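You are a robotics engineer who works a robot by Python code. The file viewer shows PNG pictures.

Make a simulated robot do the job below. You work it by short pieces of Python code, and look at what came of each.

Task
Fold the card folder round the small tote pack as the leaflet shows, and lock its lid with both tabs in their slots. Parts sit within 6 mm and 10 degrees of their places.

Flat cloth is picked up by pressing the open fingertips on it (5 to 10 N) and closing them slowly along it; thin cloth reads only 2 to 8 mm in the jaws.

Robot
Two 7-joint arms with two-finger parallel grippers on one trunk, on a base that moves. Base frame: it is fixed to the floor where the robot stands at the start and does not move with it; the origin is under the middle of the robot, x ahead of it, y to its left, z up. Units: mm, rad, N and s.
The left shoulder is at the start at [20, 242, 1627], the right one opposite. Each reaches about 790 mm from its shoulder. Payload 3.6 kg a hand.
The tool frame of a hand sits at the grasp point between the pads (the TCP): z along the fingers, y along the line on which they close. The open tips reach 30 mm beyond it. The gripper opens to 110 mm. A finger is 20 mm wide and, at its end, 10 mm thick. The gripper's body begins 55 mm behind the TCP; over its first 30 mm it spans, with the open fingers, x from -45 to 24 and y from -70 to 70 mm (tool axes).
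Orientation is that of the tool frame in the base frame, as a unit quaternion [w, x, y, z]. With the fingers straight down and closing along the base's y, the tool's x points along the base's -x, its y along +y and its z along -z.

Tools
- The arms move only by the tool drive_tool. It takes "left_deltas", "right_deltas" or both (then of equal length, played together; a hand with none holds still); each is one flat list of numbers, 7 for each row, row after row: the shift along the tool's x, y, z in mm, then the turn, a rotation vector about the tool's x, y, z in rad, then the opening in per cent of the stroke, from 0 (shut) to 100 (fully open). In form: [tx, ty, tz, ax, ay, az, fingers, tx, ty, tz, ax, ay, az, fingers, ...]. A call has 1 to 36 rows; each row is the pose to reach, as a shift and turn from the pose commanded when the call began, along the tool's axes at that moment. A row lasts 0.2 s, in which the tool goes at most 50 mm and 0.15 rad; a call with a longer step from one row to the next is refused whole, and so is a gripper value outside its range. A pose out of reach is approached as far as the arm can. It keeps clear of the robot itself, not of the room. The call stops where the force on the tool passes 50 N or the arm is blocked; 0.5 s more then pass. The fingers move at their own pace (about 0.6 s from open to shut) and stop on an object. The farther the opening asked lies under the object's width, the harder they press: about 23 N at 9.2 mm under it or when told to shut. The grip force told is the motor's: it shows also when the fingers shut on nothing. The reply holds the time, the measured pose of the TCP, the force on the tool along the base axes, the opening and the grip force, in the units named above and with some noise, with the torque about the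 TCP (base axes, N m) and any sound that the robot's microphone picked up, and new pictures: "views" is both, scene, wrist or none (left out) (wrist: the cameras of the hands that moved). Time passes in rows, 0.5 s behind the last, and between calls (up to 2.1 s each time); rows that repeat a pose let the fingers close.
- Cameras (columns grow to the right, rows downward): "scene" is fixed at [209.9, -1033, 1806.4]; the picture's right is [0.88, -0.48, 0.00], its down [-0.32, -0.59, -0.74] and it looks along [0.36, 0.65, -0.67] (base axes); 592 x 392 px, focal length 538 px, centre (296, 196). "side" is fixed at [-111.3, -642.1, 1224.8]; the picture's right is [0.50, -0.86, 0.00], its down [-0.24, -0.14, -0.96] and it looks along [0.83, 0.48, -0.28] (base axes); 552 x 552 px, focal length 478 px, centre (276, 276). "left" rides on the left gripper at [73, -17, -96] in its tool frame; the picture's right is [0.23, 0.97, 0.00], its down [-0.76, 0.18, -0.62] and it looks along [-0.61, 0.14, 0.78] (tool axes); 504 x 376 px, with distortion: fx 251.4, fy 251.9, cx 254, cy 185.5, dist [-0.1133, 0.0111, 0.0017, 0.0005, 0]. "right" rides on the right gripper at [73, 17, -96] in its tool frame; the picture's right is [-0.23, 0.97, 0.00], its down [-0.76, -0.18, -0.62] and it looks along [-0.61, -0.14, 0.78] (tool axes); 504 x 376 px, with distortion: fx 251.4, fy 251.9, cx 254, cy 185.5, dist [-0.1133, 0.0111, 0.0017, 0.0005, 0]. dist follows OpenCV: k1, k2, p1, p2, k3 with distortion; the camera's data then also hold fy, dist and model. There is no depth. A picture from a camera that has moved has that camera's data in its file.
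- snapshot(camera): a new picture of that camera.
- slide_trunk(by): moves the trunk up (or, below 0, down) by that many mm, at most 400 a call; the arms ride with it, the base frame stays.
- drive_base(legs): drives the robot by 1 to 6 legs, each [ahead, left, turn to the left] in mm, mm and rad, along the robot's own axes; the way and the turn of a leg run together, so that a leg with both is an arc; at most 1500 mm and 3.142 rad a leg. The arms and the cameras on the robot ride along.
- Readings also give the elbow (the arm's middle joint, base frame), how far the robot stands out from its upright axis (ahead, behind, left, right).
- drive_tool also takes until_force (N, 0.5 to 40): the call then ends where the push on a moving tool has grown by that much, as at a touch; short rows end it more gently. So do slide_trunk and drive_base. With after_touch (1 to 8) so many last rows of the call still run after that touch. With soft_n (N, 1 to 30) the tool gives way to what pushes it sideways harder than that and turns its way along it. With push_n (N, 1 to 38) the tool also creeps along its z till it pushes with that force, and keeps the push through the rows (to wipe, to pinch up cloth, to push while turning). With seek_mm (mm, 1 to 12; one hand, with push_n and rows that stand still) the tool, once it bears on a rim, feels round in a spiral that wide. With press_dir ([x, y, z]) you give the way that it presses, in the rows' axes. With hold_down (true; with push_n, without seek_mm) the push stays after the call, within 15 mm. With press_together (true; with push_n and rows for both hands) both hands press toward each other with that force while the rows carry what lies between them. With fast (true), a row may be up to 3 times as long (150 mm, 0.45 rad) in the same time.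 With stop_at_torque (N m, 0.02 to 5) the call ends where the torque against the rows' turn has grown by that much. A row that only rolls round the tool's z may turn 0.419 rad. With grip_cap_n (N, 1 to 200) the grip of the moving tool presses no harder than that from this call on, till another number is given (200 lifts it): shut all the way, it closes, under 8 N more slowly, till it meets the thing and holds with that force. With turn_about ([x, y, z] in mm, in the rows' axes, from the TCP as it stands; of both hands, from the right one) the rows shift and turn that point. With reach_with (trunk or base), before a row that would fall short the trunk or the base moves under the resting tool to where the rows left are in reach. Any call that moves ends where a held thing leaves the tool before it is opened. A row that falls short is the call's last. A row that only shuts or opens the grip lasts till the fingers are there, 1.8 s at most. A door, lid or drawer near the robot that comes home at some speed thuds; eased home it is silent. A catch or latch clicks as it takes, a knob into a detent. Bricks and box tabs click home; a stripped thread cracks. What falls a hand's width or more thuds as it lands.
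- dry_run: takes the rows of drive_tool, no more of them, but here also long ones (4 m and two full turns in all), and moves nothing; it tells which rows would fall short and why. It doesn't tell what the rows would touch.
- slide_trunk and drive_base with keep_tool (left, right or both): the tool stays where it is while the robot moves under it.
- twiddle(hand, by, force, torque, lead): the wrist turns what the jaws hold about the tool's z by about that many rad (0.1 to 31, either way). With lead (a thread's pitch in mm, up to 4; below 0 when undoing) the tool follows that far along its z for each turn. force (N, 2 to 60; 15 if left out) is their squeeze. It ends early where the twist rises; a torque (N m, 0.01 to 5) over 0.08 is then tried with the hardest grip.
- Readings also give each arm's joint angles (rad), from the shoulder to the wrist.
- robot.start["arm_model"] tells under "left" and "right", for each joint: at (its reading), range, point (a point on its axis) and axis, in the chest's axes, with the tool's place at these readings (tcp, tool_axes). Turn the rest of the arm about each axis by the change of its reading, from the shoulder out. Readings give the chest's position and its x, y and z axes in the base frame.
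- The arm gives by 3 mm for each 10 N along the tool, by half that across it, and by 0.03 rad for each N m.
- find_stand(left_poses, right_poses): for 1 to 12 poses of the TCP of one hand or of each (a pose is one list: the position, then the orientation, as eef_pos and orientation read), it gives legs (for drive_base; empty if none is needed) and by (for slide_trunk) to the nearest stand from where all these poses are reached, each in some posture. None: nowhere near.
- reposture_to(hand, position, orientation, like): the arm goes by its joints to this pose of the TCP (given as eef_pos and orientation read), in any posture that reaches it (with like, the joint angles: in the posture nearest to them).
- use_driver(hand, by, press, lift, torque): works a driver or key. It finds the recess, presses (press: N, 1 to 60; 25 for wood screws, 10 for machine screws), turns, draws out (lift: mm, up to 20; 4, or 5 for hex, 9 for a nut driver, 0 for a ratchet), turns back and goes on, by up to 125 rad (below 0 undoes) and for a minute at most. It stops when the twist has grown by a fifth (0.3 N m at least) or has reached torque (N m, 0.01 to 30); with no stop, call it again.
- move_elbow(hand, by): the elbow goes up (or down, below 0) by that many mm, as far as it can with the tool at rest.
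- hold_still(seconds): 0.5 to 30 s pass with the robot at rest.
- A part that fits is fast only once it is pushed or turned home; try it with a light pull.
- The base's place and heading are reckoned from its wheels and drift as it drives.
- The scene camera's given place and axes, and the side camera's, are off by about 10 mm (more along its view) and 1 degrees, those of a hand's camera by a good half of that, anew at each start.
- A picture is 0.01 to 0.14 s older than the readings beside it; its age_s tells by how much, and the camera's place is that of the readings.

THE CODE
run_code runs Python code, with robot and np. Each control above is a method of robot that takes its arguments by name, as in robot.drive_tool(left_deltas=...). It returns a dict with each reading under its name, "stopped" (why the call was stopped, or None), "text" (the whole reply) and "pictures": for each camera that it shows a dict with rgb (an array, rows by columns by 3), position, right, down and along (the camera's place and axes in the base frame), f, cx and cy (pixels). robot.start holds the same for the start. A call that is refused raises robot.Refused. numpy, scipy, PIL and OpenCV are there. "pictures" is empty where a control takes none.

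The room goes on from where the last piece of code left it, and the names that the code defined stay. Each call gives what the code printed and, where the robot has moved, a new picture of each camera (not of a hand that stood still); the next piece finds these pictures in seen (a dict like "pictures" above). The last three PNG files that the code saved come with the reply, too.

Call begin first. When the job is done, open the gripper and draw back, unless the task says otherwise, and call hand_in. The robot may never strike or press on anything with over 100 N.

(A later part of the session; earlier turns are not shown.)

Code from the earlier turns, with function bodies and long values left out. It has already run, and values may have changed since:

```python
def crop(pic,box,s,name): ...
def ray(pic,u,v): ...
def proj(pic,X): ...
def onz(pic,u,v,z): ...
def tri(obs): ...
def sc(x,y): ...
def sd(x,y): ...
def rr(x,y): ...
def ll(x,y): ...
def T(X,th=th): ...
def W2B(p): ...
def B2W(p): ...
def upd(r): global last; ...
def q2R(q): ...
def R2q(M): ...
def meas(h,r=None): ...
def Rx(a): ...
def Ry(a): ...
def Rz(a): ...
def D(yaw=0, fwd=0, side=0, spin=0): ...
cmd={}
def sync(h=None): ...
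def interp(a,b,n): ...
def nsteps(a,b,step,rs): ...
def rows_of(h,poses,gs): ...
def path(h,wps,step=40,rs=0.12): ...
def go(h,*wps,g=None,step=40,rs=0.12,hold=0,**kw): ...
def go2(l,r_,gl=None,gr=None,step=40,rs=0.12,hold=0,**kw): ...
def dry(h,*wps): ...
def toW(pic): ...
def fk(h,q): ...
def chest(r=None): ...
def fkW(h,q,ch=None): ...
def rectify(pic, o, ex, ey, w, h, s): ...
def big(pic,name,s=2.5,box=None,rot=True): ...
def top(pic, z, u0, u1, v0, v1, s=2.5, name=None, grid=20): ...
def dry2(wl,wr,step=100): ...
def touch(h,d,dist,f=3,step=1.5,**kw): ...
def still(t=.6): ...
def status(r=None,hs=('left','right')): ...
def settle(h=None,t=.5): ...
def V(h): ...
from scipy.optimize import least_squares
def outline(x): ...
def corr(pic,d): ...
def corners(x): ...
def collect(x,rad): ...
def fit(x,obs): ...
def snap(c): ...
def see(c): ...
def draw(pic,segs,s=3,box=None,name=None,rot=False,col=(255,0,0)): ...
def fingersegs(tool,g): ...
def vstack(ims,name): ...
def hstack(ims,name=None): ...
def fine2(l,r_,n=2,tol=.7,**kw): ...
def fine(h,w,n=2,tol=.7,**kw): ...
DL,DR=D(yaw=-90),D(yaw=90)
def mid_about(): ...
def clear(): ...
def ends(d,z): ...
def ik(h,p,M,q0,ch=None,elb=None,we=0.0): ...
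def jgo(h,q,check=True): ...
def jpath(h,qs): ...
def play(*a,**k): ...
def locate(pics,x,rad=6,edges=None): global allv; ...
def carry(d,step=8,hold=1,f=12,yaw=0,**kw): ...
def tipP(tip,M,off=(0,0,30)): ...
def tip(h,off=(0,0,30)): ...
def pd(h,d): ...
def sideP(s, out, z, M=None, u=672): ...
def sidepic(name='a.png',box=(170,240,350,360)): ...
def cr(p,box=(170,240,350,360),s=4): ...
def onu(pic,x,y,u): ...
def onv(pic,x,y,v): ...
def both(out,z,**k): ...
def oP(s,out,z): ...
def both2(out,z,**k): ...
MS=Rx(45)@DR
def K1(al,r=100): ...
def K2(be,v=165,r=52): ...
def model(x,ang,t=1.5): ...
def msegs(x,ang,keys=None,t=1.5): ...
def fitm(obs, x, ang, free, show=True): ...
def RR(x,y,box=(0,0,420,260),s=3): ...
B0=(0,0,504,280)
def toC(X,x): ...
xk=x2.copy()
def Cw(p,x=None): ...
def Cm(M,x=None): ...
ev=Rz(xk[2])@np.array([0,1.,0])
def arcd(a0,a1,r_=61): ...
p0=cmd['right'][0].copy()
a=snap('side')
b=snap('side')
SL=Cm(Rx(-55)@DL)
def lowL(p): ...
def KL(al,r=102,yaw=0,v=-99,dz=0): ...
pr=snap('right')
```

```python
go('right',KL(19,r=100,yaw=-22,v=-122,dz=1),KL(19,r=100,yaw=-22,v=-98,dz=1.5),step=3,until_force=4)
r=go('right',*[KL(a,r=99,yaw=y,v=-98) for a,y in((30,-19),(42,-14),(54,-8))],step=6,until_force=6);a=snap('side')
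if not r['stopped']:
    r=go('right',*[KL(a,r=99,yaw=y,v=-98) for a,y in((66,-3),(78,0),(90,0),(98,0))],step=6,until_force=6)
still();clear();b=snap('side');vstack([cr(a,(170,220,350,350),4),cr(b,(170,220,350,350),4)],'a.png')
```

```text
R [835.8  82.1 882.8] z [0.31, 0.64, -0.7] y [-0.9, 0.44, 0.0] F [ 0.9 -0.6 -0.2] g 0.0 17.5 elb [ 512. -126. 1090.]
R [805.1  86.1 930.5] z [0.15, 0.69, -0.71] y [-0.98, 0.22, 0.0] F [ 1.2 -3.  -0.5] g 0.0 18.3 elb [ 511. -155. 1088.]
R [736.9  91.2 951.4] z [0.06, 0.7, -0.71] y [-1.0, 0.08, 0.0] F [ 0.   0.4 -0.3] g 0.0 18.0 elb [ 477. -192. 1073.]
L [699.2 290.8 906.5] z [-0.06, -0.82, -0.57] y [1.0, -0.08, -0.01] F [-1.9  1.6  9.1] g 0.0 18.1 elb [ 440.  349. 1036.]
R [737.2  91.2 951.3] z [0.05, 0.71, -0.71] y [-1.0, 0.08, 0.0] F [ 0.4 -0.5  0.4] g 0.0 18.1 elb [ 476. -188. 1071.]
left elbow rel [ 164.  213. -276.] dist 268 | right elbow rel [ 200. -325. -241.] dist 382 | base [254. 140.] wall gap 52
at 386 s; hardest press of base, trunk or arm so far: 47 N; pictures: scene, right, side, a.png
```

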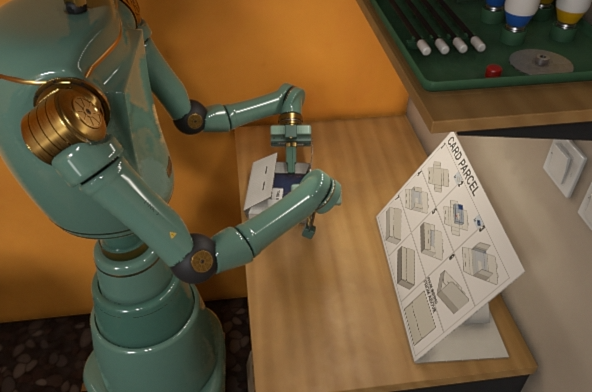

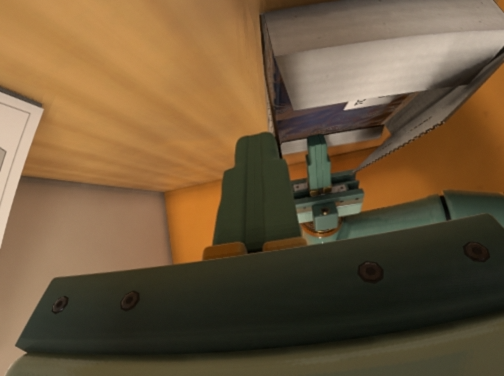

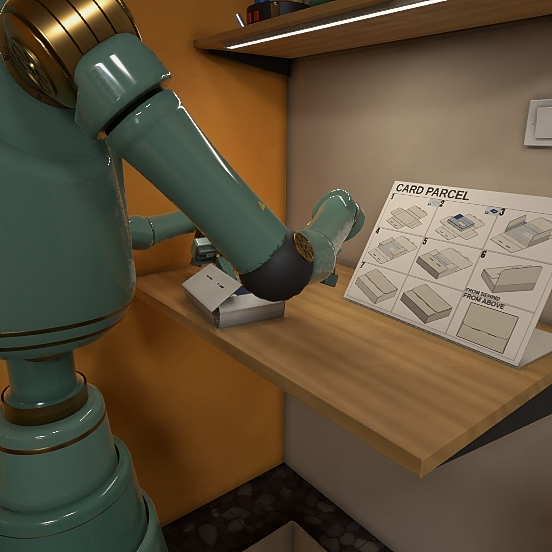

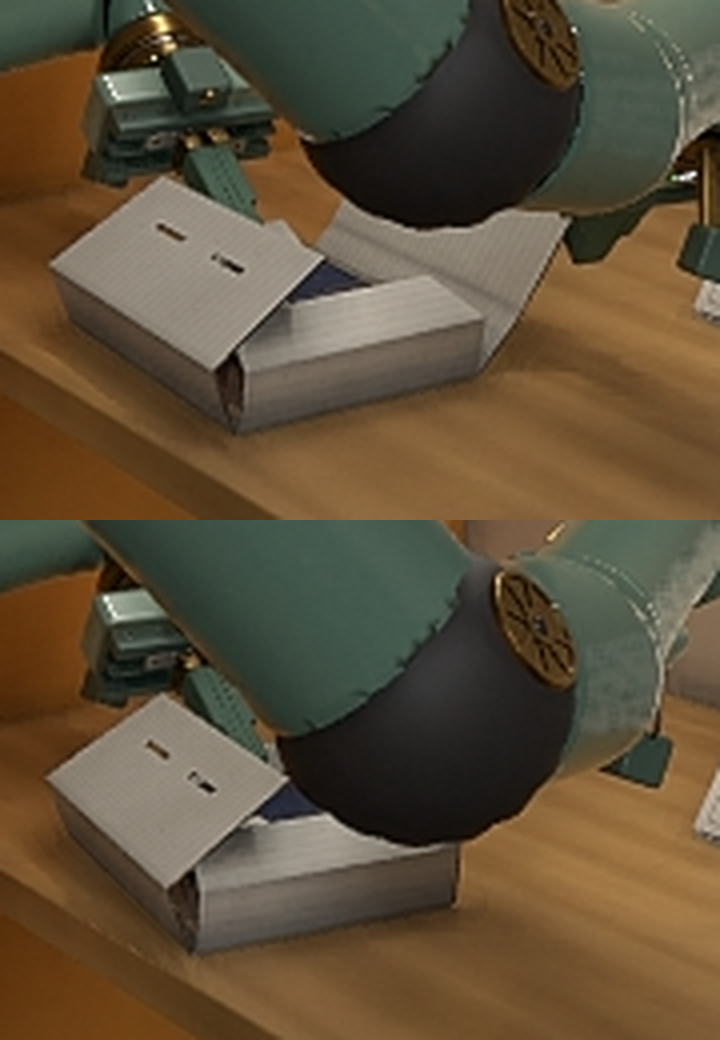

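```python
settle()
go('right',cmd['right'][0]+[45,-12,0],cmd['right'][0]+[45,-60,10],step=8,quiet=True)
go('right',tipP([720,10,935],Rx(55)@DR),g=100,step=12);settle('right')
pr=snap('right');pl=snap('left');ps=snap('scene');pd_=snap('side')
big(pr,'a.png',3,B0,rot=True);cr(ps,(235,130,380,240),7).save('b.png')
```

```text
R [719.3 -13.7 950.8] z [0.0, 0.82, -0.58] y [-1.0, 0.0, -0.0] F [ 0.3  0.3 -0.3] g 109.8 0.1 elb [ 443. -247. 1077.]
at 392 s; hardest press of base, trunk or arm so far: 47 N; pictures: scene, right, side, a.png, b.png
```

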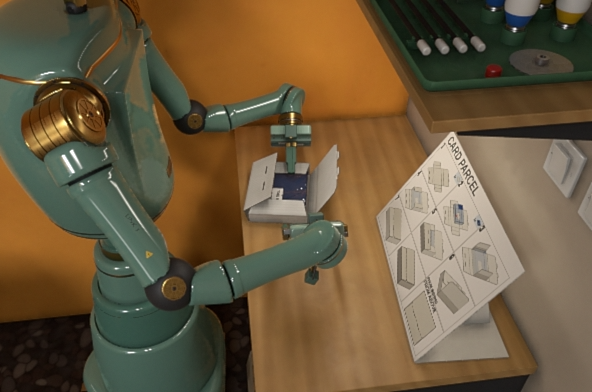

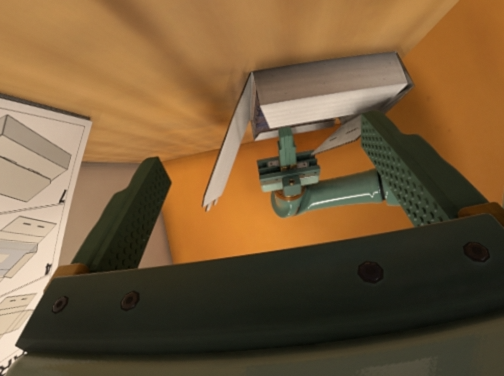

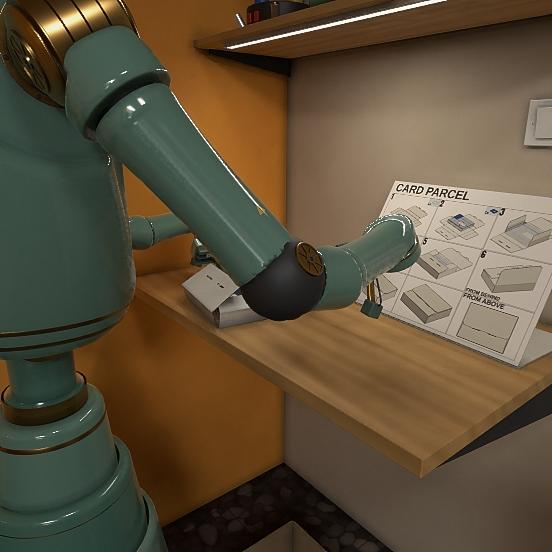

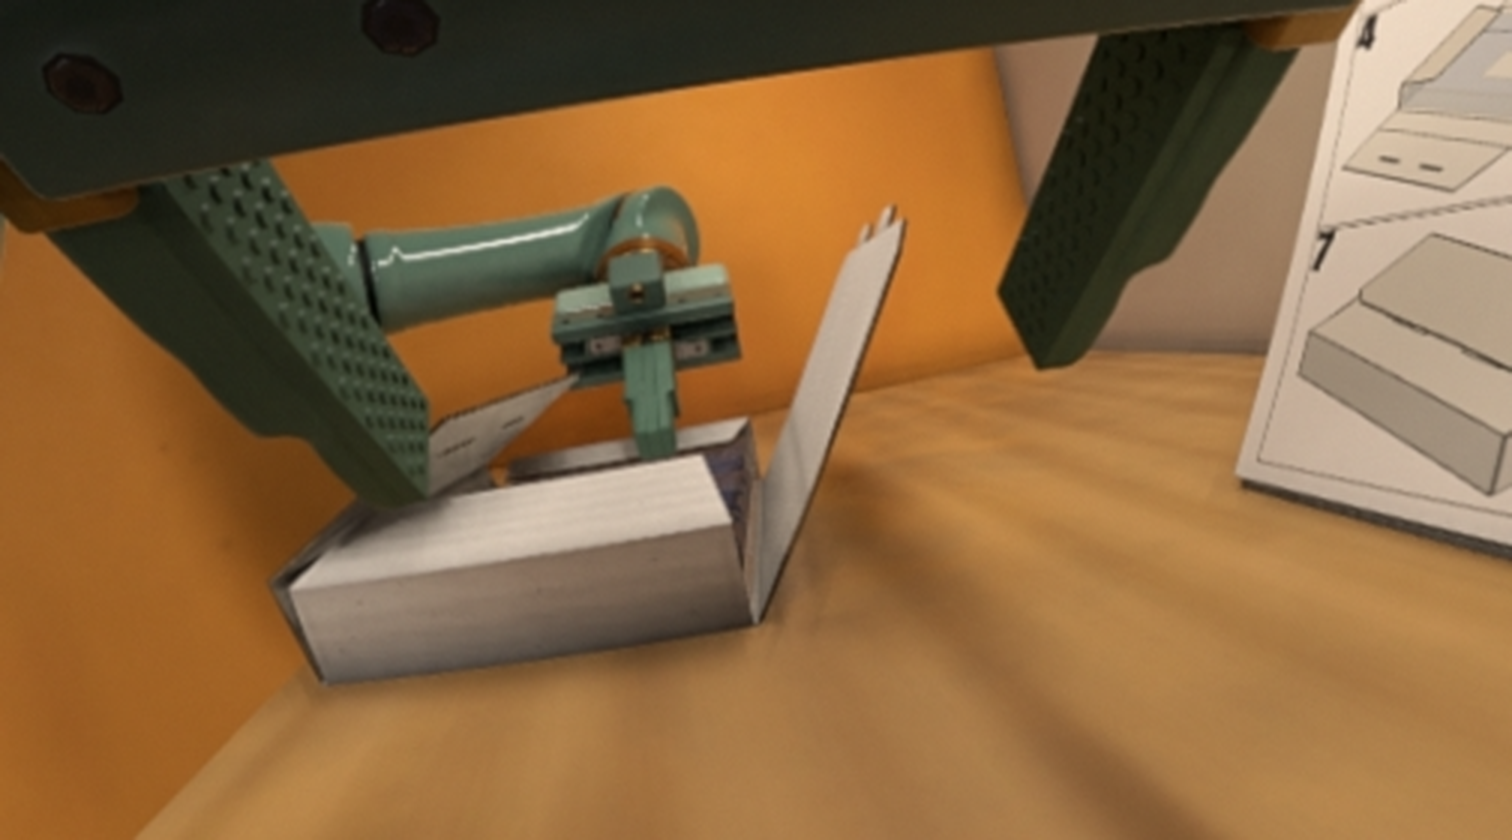

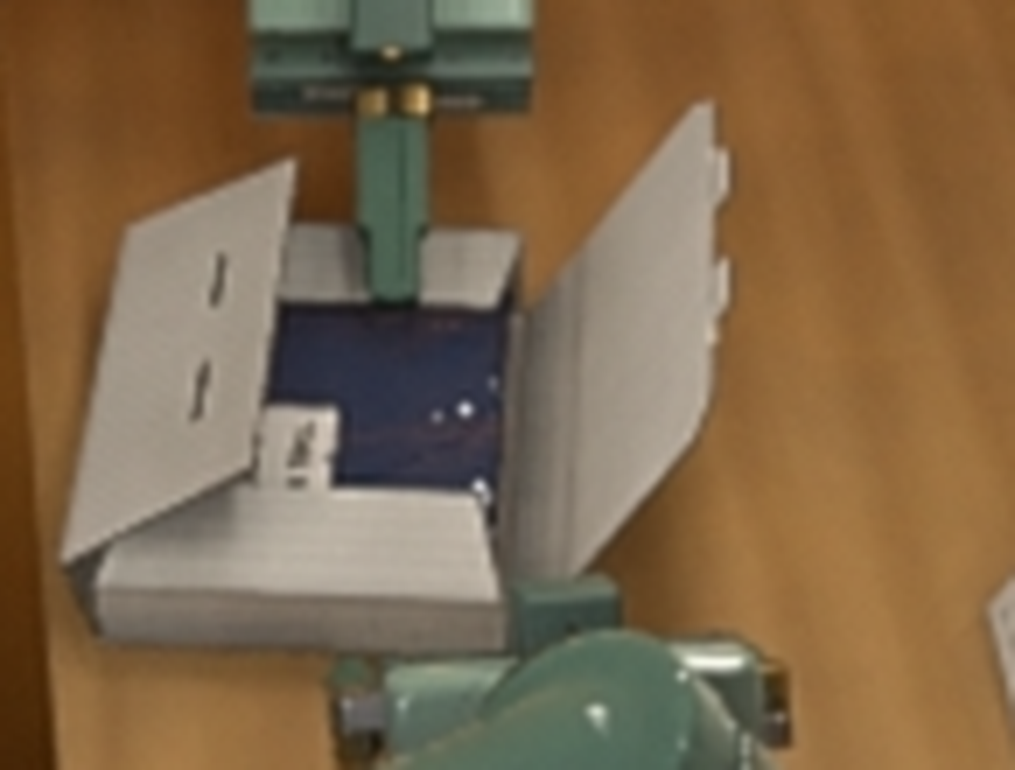

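```python
LEN=dict(R1=35.6,R2=42,L1=35.6,L2=42,F1=38.5,F2=81.5,B1=40,B2=96,T=11)
def lm(x,ang,k,s,w,t=0):
    if k in('TL','TR'):
        ang=dict(ang,T=ang.get(k,ang.get('T',0)));k='T'
    Q,n,o,d=model(x,ang,0)[k];wv=Rz(x[2])@np.array([1.,0,0] if k[0] in 'RL' else [0,1.,0])
    return o+d*s+wv*w+n*t
def fitm(obs,x,ang,free,show=True):
    def un(z):
        xx=np.array(x,float);aa=dict(ang)
        for k,v in zip(free,z):
            if k in(0,1,2): xx[k]=v
            else: aa[k]=v
        return xx,aa
    def f(z):
        xx,aa=un(z);return np.concatenate([proj(o[0],lm(xx,aa,*o[3:]))[0]-o[1:3] for o in obs])
    s=least_squares(f,[x[k] if k in(0,1,2) else ang[k] for k in free],loss='soft_l1',f_scale=1.5)
    xx,aa=un(s.x)
    if show: print(xx[:3],{k:round(float(v),1) for k,v in aa.items()},'res',s.fun.round(0))
    return xx,aa
def msegs(x,ang,keys=None,t=1.5):
    polys={'R1':[(0,72.5),(35.6,72.5),(35.6,-72.5),(0,-72.5)],'R2':[(0,72.5),(42,62.3),(42,-62.3),(0,-72.5)],'F1':[(0,99),(38.5,99),(38.5,-99),(0,-99)],
     'F2':[(0,99),(81.5,91.7),(81.5,-91.7),(0,-99)],'B1':[(0,99),(40,99),(40,-99),(0,-99)],'B2':[(0,99),(83.6,99),(96,86.6),(96,-86.6),(83.6,-99),(0,-99)],
     'TL':[(0,17.5),(6,17.5),(11,21),(11,45),(6,48.5),(0,48.5)],'TR':[(0,-17.5),(6,-17.5),(11,-21),(11,-45),(6,-48.5),(0,-48.5)]}
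    polys['L1']=polys['R1'];polys['L2']=polys['R2'];it=list(polys.items())+[('F2',[(50.5,s*17.5),(54.5,s*17.5),(54.5,s*49.5),(50.5,s*49.5)]) for s in(1,-1)];S=[]
    for k,pl_ in it:
        if keys is None or k in keys:
            Q=[lm(x,ang,k,s,w,t) for s,w in pl_];S+=[(Q[i],Q[(i+1)%len(Q)]) for i in range(len(Q))]
    return S
def SC(x,y,box=(235,130),s=7): return (box[0]+x/s-.5,box[1]+y/s-.5)
ob=[(pr,*RR(325,684,B0),'R1',0,-72.5,1.5),(pr,*RR(756,623,B0),'R1',0,72.5,1.5),(pr,*RR(292,589,B0),'R1',35.6,-72.5,1.5),(pr,*RR(731,524,B0),'R1',35.6,72.5,1.5),(pr,*RR(702,456,B0),'R2',42,62.3,1.5),
(pr,*RR(268,582,B0),'F1',38.5,-99,1.5),(pr,*RR(578,376,B0),'F2',81.5,91.7,0),(pr,*RR(750,419,B0),'L1',35.6,72.5,1.5),(pr,*RR(903,220,B0),'B2',96,-86.6,0),
(ps,*SC(62,563),'F1',38.5,-99,1.5),(ps,*SC(131,228),'F1',38.5,99,1.5),(ps,*SC(296,158),'F2',81.5,91.7,1.5),(ps,*SC(252,468),'F2',81.5,-91.7,1.5),(ps,*SC(707,100),'B2',96,86.6,0),(ps,*SC(520,232),'L1',35.6,72.5,1.5),(ps,*SC(478,494),'R2',42,62.3,1.5),(ps,*SC(500,600),'R1',35.6,72.5,1.5)]
xk,ang=fitm(ob,np.r_[664,215,-12,xk[3:]],dict(R1=78,R2=85,L1=85,L2=100,F1=71,F2=79,B1=65,B2=0,T=0),[0,1,2,'R1','R2','L1','F1','F2','B1'])
draw(pr,msegs(xk,ang),3,B0,'a.png',rot=True);draw(ps,msegs(xk,ang),7,(235,130,380,240),'b.png')
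```

```text
[663.8 216.8  -8.8] {'R1': 77.2, 'R2': 87.3, 'L1': 63.5, 'L2': 100.0, 'F1': 73.0, 'F2': 76.4, 'B1': 58.8, 'B2': 0.0, 'T': 0.0} res [-0.  1.  1.  1.  1.  0. -0.  2. -0.  0.  1.  1. -1.  2.  0.  0. -0.  2. -0.  1. -2.  0. -0.  0.  0.  0.  1.  0.  0. -1.  0.  1.  0.  1.]
at 392 s; hardest press of base, trunk or arm so far: 47 N; pictures: a.png, b.png
```

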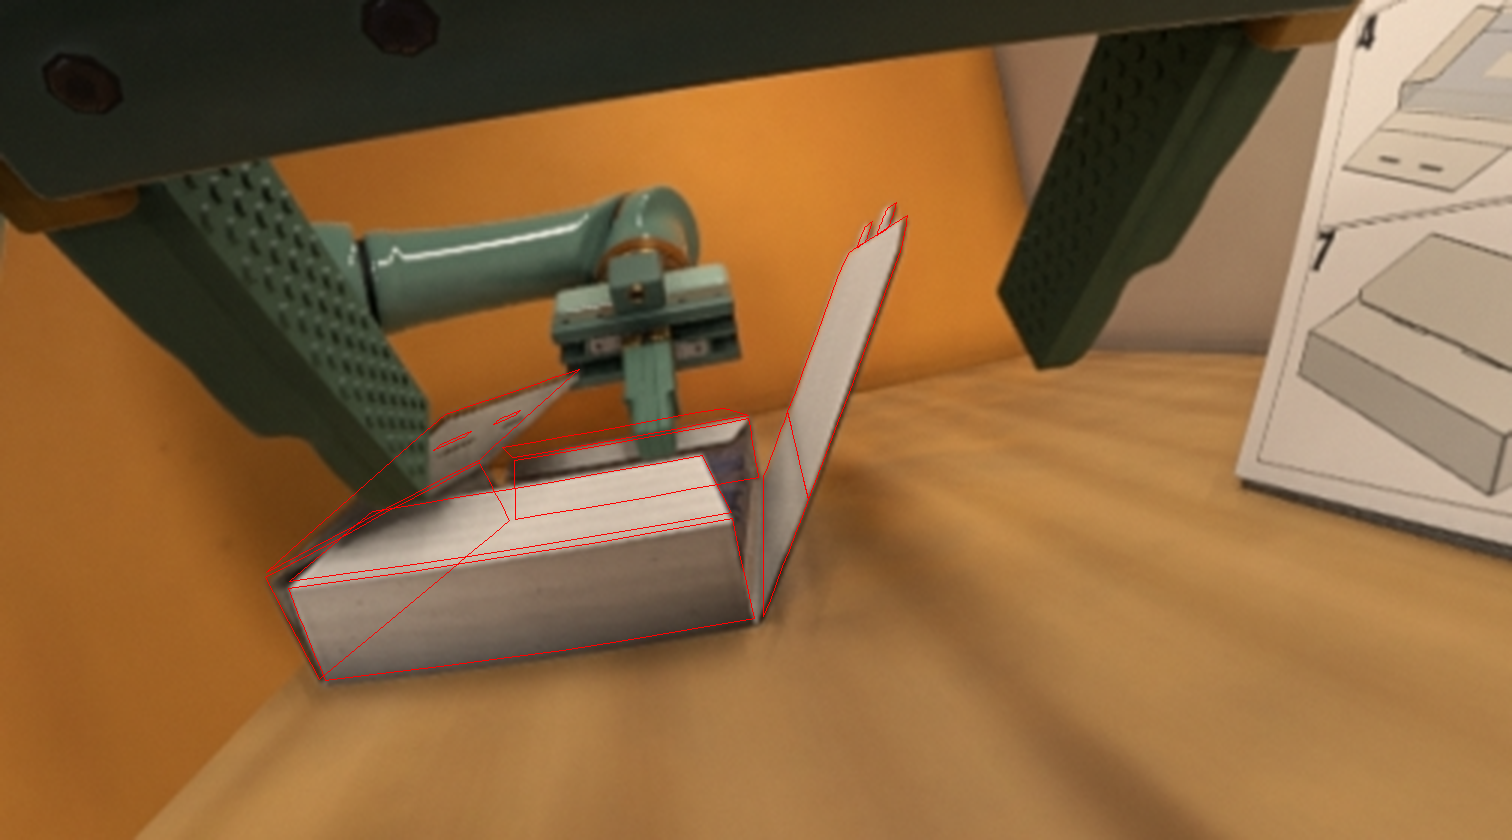

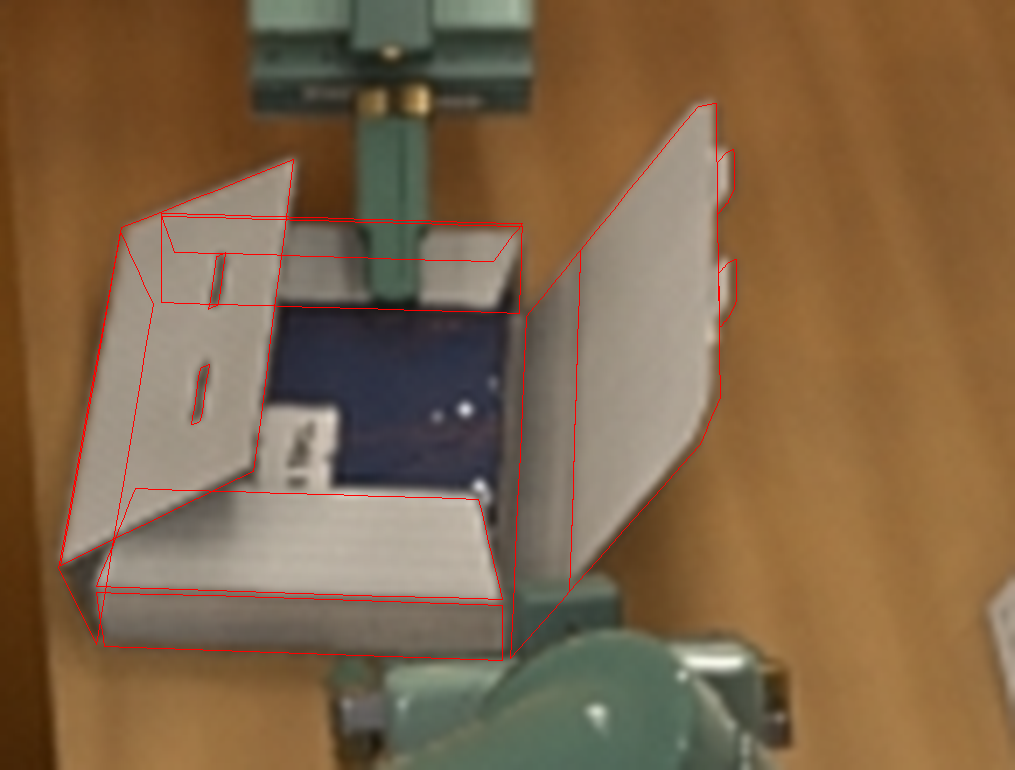

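```python
settle()
go('left',cmd['left'][0]+[0,0,45],step=8,quiet=True)
go('left',tipP(Cw([-10,150,955]),Cm(Rx(-20)@DL)),g=100,step=12);clear();settle('left')
pl1=snap('left')
go('left',tipP(Cw([-70,135,945]),Cm(D(fwd=35))),step=15);clear();settle('left')
pl2=snap('left')
big(pl1,'a.png',3,B0,rot=True);big(pl2,'b.png',3,B0,rot=True)
```

```text
L [677.1 377.6 978.9] z [-0.05, -0.33, -0.94] y [0.99, -0.16, -0.0] F [ 0.2 -0.  -0.8] g 109.6 0.1 elb [ 427.  467. 1038.]
left elbow rel [ 150.  330. -275.] dist 363 | right elbow rel [ 163. -385. -237.] dist 418 | base [254. 140.] wall gap 37
L [622.1 367.3 971.1] z [0.45, -0.26, -0.86] y [0.57, 0.82, 0.05] F [ 0.3  0.4 -0.3] g 109.6 0.0 elb [290. 358. 998.]
  > left hand out of reach, approached as far as the arm can: row 11 (row 11: the arm would meet the robot's body; short by 6.0 mm and 0.105 rad)
left elbow rel [  13.  221. -315.] dist 221 | right elbow rel [ 163. -385. -238.] dist 418 | base [254. 140.] wall gap 94
at 401 s; hardest press of base, trunk or arm so far: 47 N; pictures: scene, left, side, a.png, b.png
```

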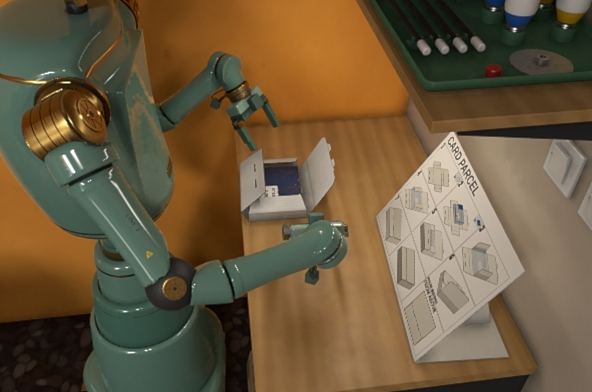

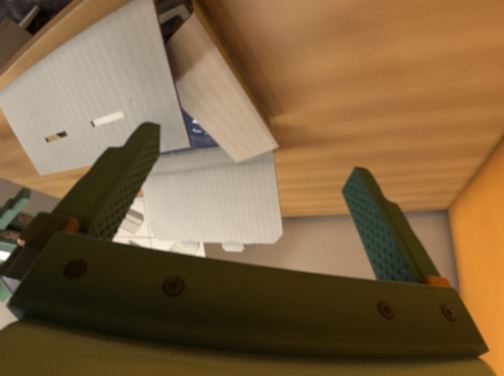

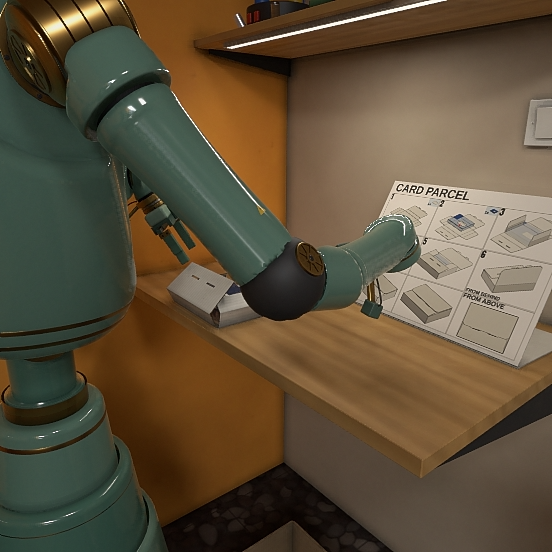

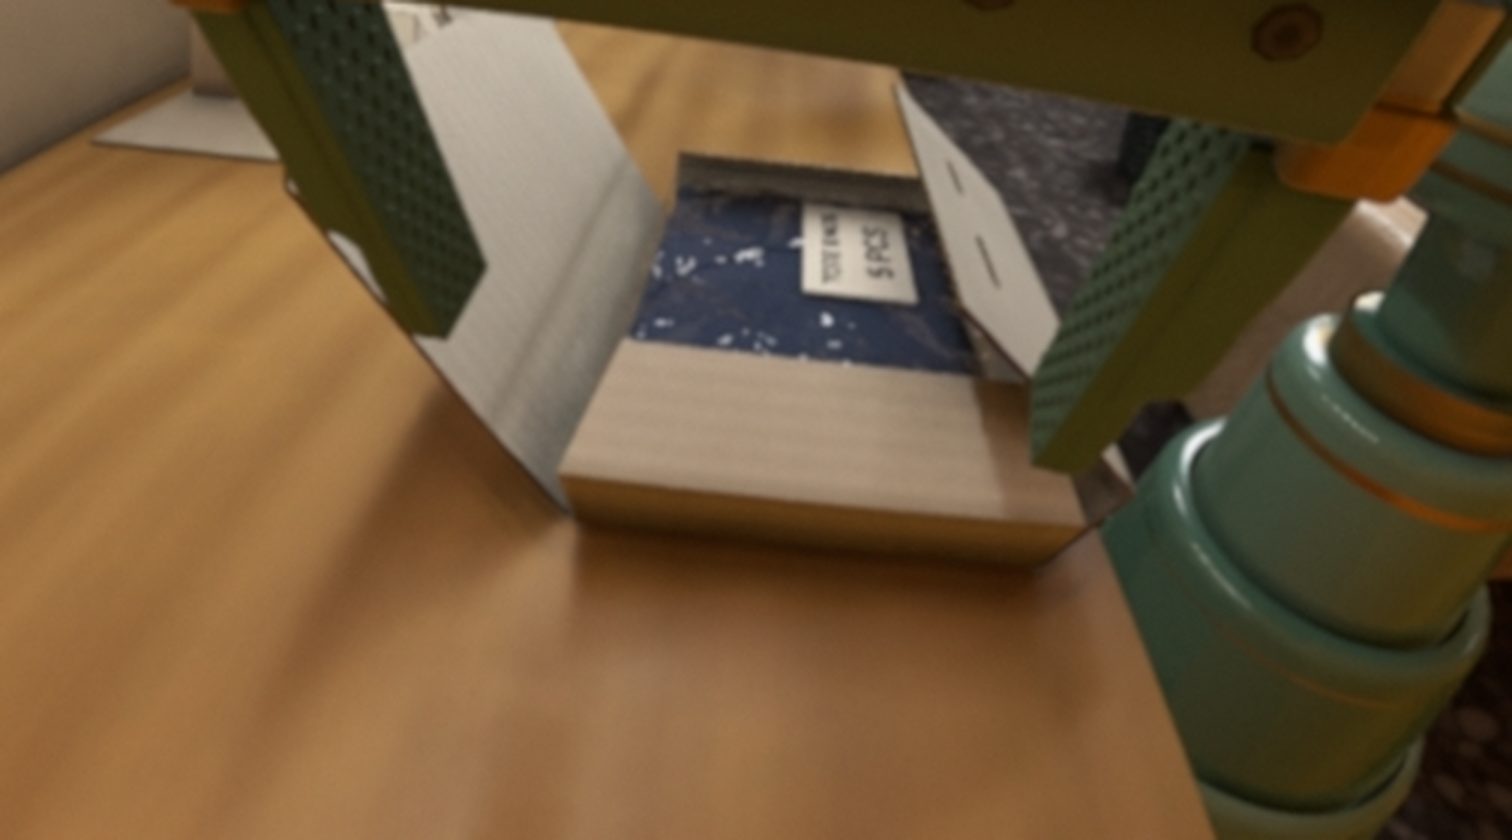

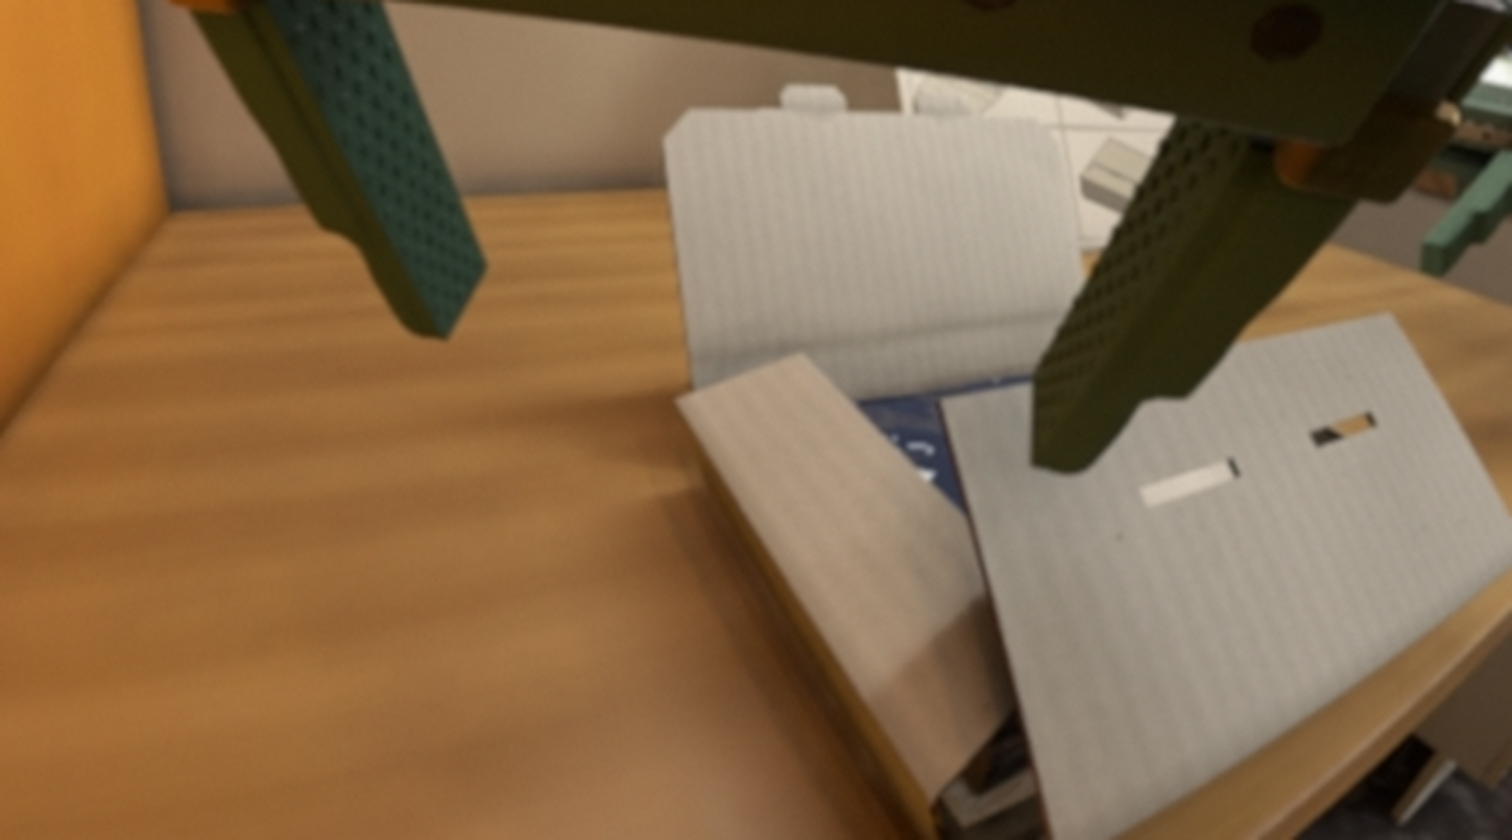

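```python
pr=snap('right');ps=snap('scene')
ob=[(pl1,*RR(558,474,B0),'L1',35.6,72.5,1.5),(pl1,*RR(1083,528,B0),'L1',35.6,-72.5,1.5),(pl1,*RR(573,515,B0),'L1',0,72.5,1.5),(pl1,*RR(1038,567,B0),'L1',0,-72.5,1.5),(pl1,*RR(628,341,B0),'L2',42,62.3,1.5),
(pl1,*RR(680,153,B0),'R2',42,62.3,1.5),(pl1,*RR(893,85,B0),'F2',81.5,-91.7,1.5),(pl1,*RR(1138,494,B0),'F1',38.5,99,1.5),
(pl2,*RR(676,401,B0),'L1',35.6,72.5,1.5),(pl2,*RR(803,353,B0),'L2',42,62.3,1.5),(pl2,*RR(933,802,B0),'L1',35.6,-72.5,1.5),(pl2,*RR(942,400,B0),'F2',81.5,91.7,1.5),(pl2,*RR(1392,314,B0),'F2',81.5,-91.7,1.5),(pl2,*RR(688,110,B0),'B2',96,86.6,-1.5),(pl2,*RR(665,139,B0),'B2',83.6,99,-1.5)]
xk,ang=fitm(ob,np.r_[652,225,-3,xk[3:]],ang,[0,1,2,'L1','L2','R2','F1','F2','B1'])
vstack([draw(pr,msegs(xk,ang),2.5,B0,rot=True),draw(ps,msegs(xk,ang),6,(225,125,380,240))],'a.png');draw(pl1,msegs(xk,ang),3,B0,'b.png',rot=True)
```

```text
[649.2 227.5  -0.4] {'R1': 77.2, 'R2': 83.2, 'L1': 68.9, 'L2': 90.5, 'F1': 63.2, 'F2': 78.6, 'B1': 56.4, 'B2': 0.0, 'T': 0.0} res [ 0. -0. -1. -0. -1. -1.  0.  1.  1.  0. -3. -0. -0.  1. -1.  1.  0.  1. -0. -0.  0.  1. -0. -1.  1.  1. -1.  0.  0. -0.]
at 401 s; hardest press of base, trunk or arm so far: 47 N; pictures: a.png, b.png
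```

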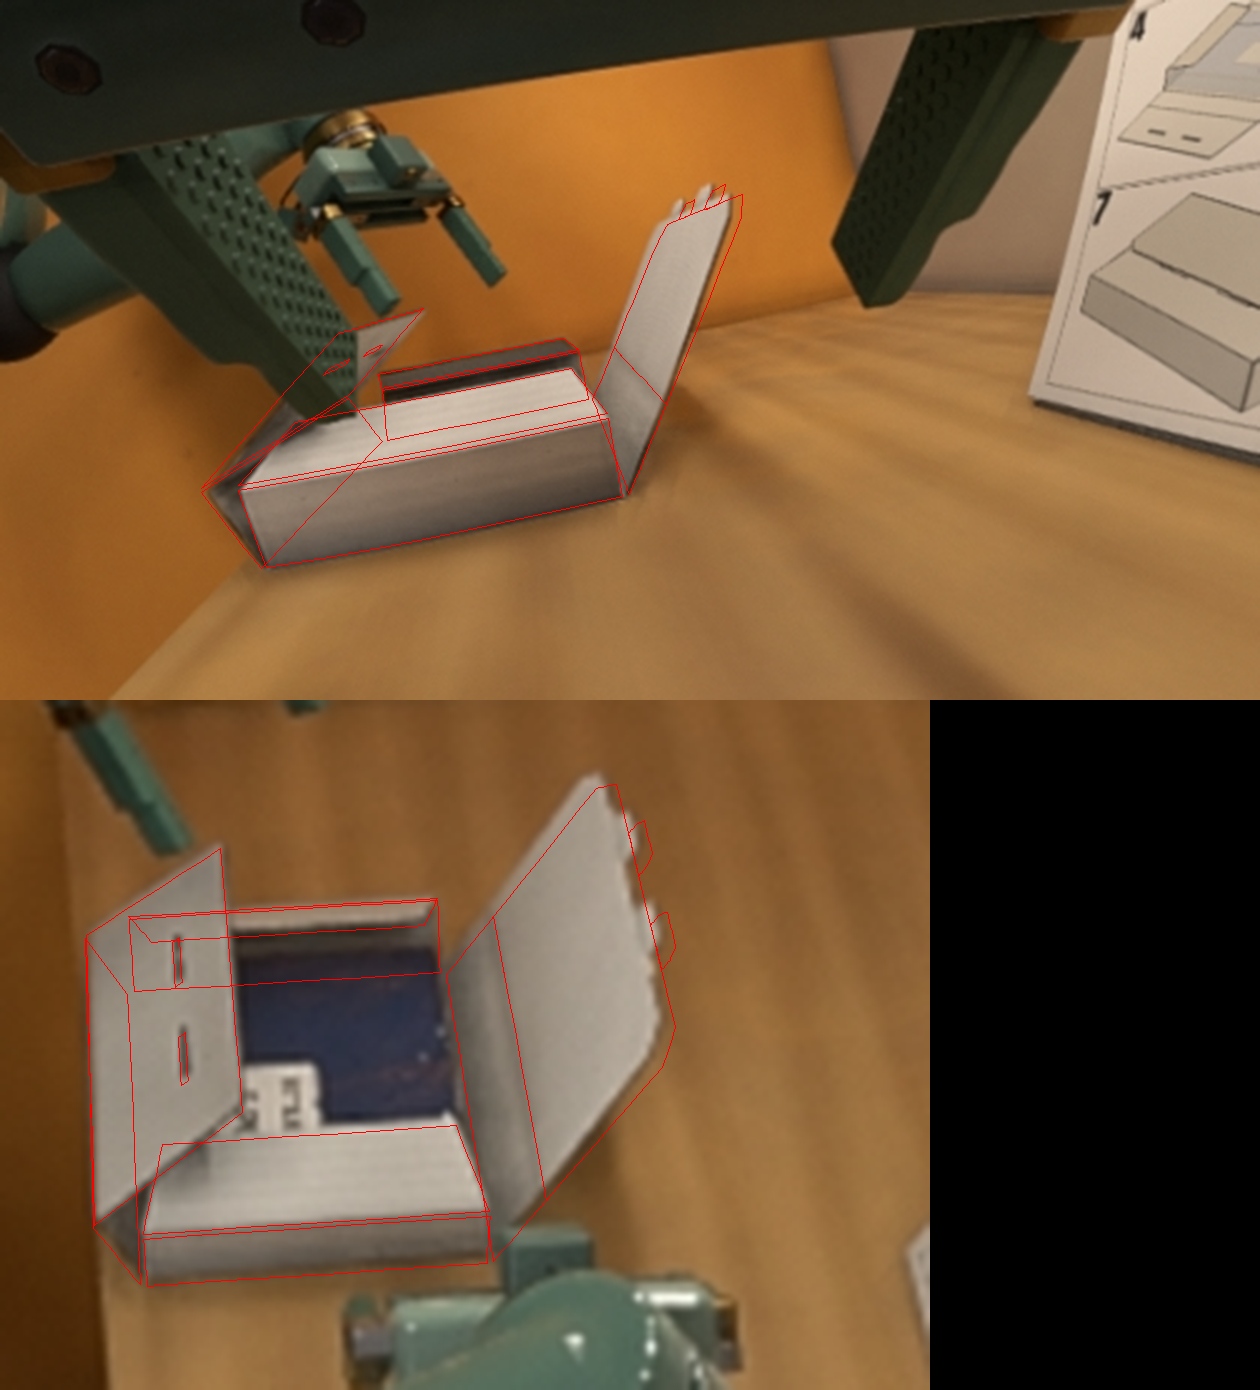

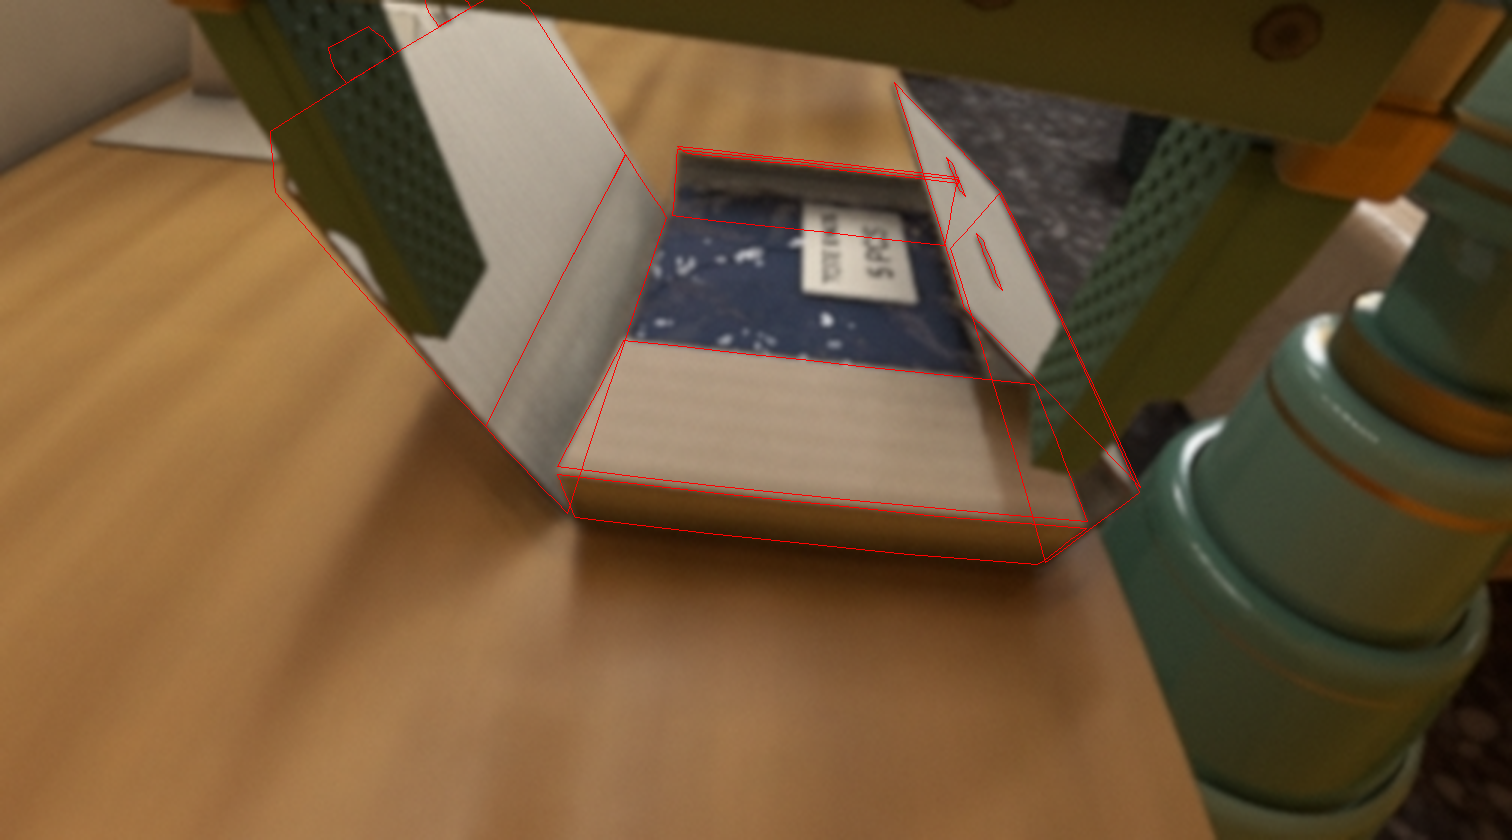

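```python
settle()
M42=Cm(Rx(42)@DR);M10=Cm(Rx(-10)@DL)
def lowR(p): return tipP(Cw(p),M42,(10,0,30))
def inL(p): return tipP(Cw(p),M10,(-10,0,30))
play([cmd['left']],[cmd['right']],gl=0,gr=0,quiet=True)
go('left',inL([10,150,960]),inL([48,135,900]),step=15);clear()
go('right',lowR([48,-120,935]),lowR([48,-20,925]),lowR([48,30,895]),step=12)
fine2(inL([48,125,880]),lowR([48,40,885]),n=2,step=6);clear()
print(toC(tip('right',(-10,0,30)),xk),toC(tip('left',(-10,0,30)),xk))
```

```text
L [652.  385.6 984.2] z [0.05, -0.22, -0.98] y [0.99, 0.13, 0.02] F [0.1 0.5 0.1] g 0.0 15.5 elb [ 398.  503. 1044.]
STOPPED stopped in row 10 (left hand): the arm was blocked; the commanded pose is n
  > the left forearm leant on something, up to 19 N
left elbow rel [ 122.  367. -268.] dist 387 | right elbow rel [ 167. -385. -236.] dist 419 | base [254. 140.] wall gap -9
R [697.4 245.4 927.7] z [-0.01, 0.67, -0.74] y [-1.0, -0.01, 0.0] F [-0.7  0.1 -0.1] g 0.1 17.6 elb [ 492.  -84. 1070.]
  > the left forearm leant on something, up to 8 N
L [698.2 367.2 907.3] z [0.0, -0.17, -0.99] y [1.0, -0.0, 0.0] F [-0.4  0.2  0. ] g 0.0 16.0 elb [ 417.  424. 1022.]
R [696.9 254.3 916. ] z [0.01, 0.67, -0.75] y [-1.0, 0.01, -0.0] F [-0.4  0.2  0.6] g 0.1 18.5 elb [ 488.  -74. 1071.]
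left elbow rel [ 140.  287. -290.] dist 319 | right elbow rel [ 211. -210. -241.] dist 297 | base [254. 140.] wall gap 76
[ 47.7  54.6 900.3] [ 48.1 125.2 879.4]
at 416 s; hardest press of base, trunk or arm so far: 47 N; pictures: scene, right, left, side
```

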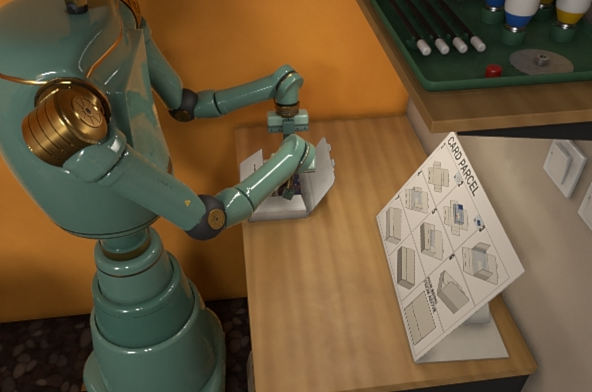

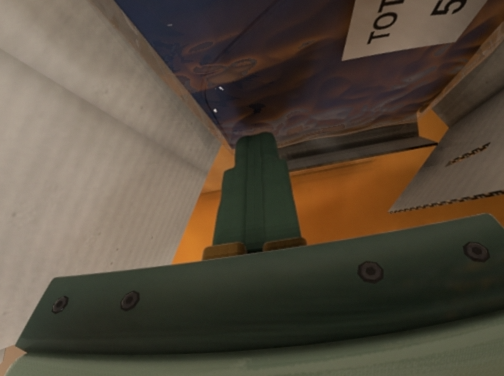

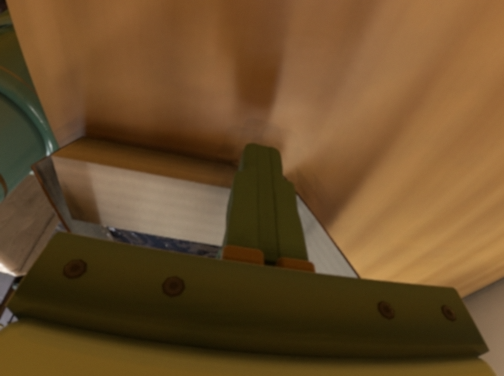

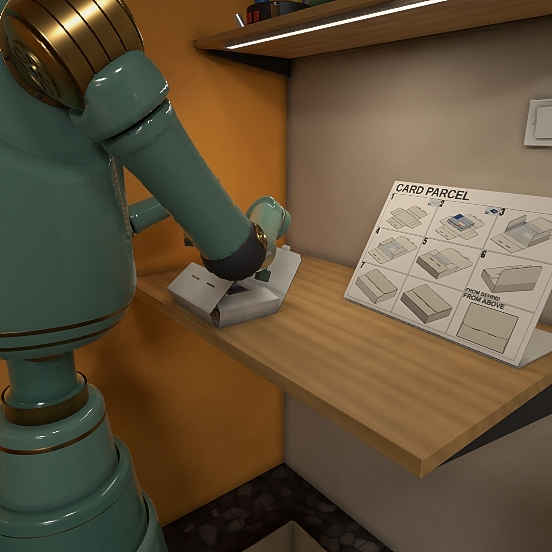

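```python
touch('right',[0,0,-1],12,3,.8);print(toC(tip('right',(-10,0,30)),xk))
zt=tip('right',(10,0,30))[2]
go('right',lowR([48,55.5,zt+1.2]),step=2,until_force=4);settle('right');print(toC(tip('right',(-10,0,30)),xk))
r=play(Rr=[cmd['right']]*7,push_n=11,hold_down=True,press_dir=pd('right',[0,0,-1]));print(toC(tip('right',(-10,0,30)),xk))
a=snap('right')
r=go('left',inL([48,104,880]),step=2,until_force=8);print(toC(tip('left',(-10,0,30)),xk))
b=snap('right');vstack([cr(a,(150,60,480,260),3).rotate(180),cr(b,(150,60,480,260),3).rotate(180)],'a.png')
```

```text
R [695.9 254.1 909.2] z [0.01, 0.67, -0.75] y [-1.0, 0.01, -0.0] F [ 0.1 -0.7  1.4] g 0.1 17.8 elb [ 489.  -74. 1067.]
STOPPED stopped in row 12 (right hand): the force on the tool changed by as much as
[ 46.6  54.4 893.5]
R [698.3 270.5 911.7] z [-0.0, 0.67, -0.74] y [-1.0, -0.0, -0.0] F [ 0.1  0.  -0.1] g 0.1 17.5 elb [ 493.  -59. 1068.]
[ 48.6  70.8 896. ]
R [697.  268.2 907.6] z [0.0, 0.68, -0.74] y [-1.0, -0.0, -0.0] F [-2.4 -2.6  8.8] g 0.1 18.0 elb [ 493.  -61. 1069.]
[ 47.4  68.7 892.3]
L [697.2 346.6 909.1] z [0.0, -0.18, -0.98] y [1.0, -0.01, 0.0] F [0.6 1.8 0.1] g 0.0 16.2 elb [ 414.  407. 1022.]
[ 47.2 104.2 881.4]
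at 426 s; hardest press of base, trunk or arm so far: 47 N; pictures: scene, right, left, side, a.png
```

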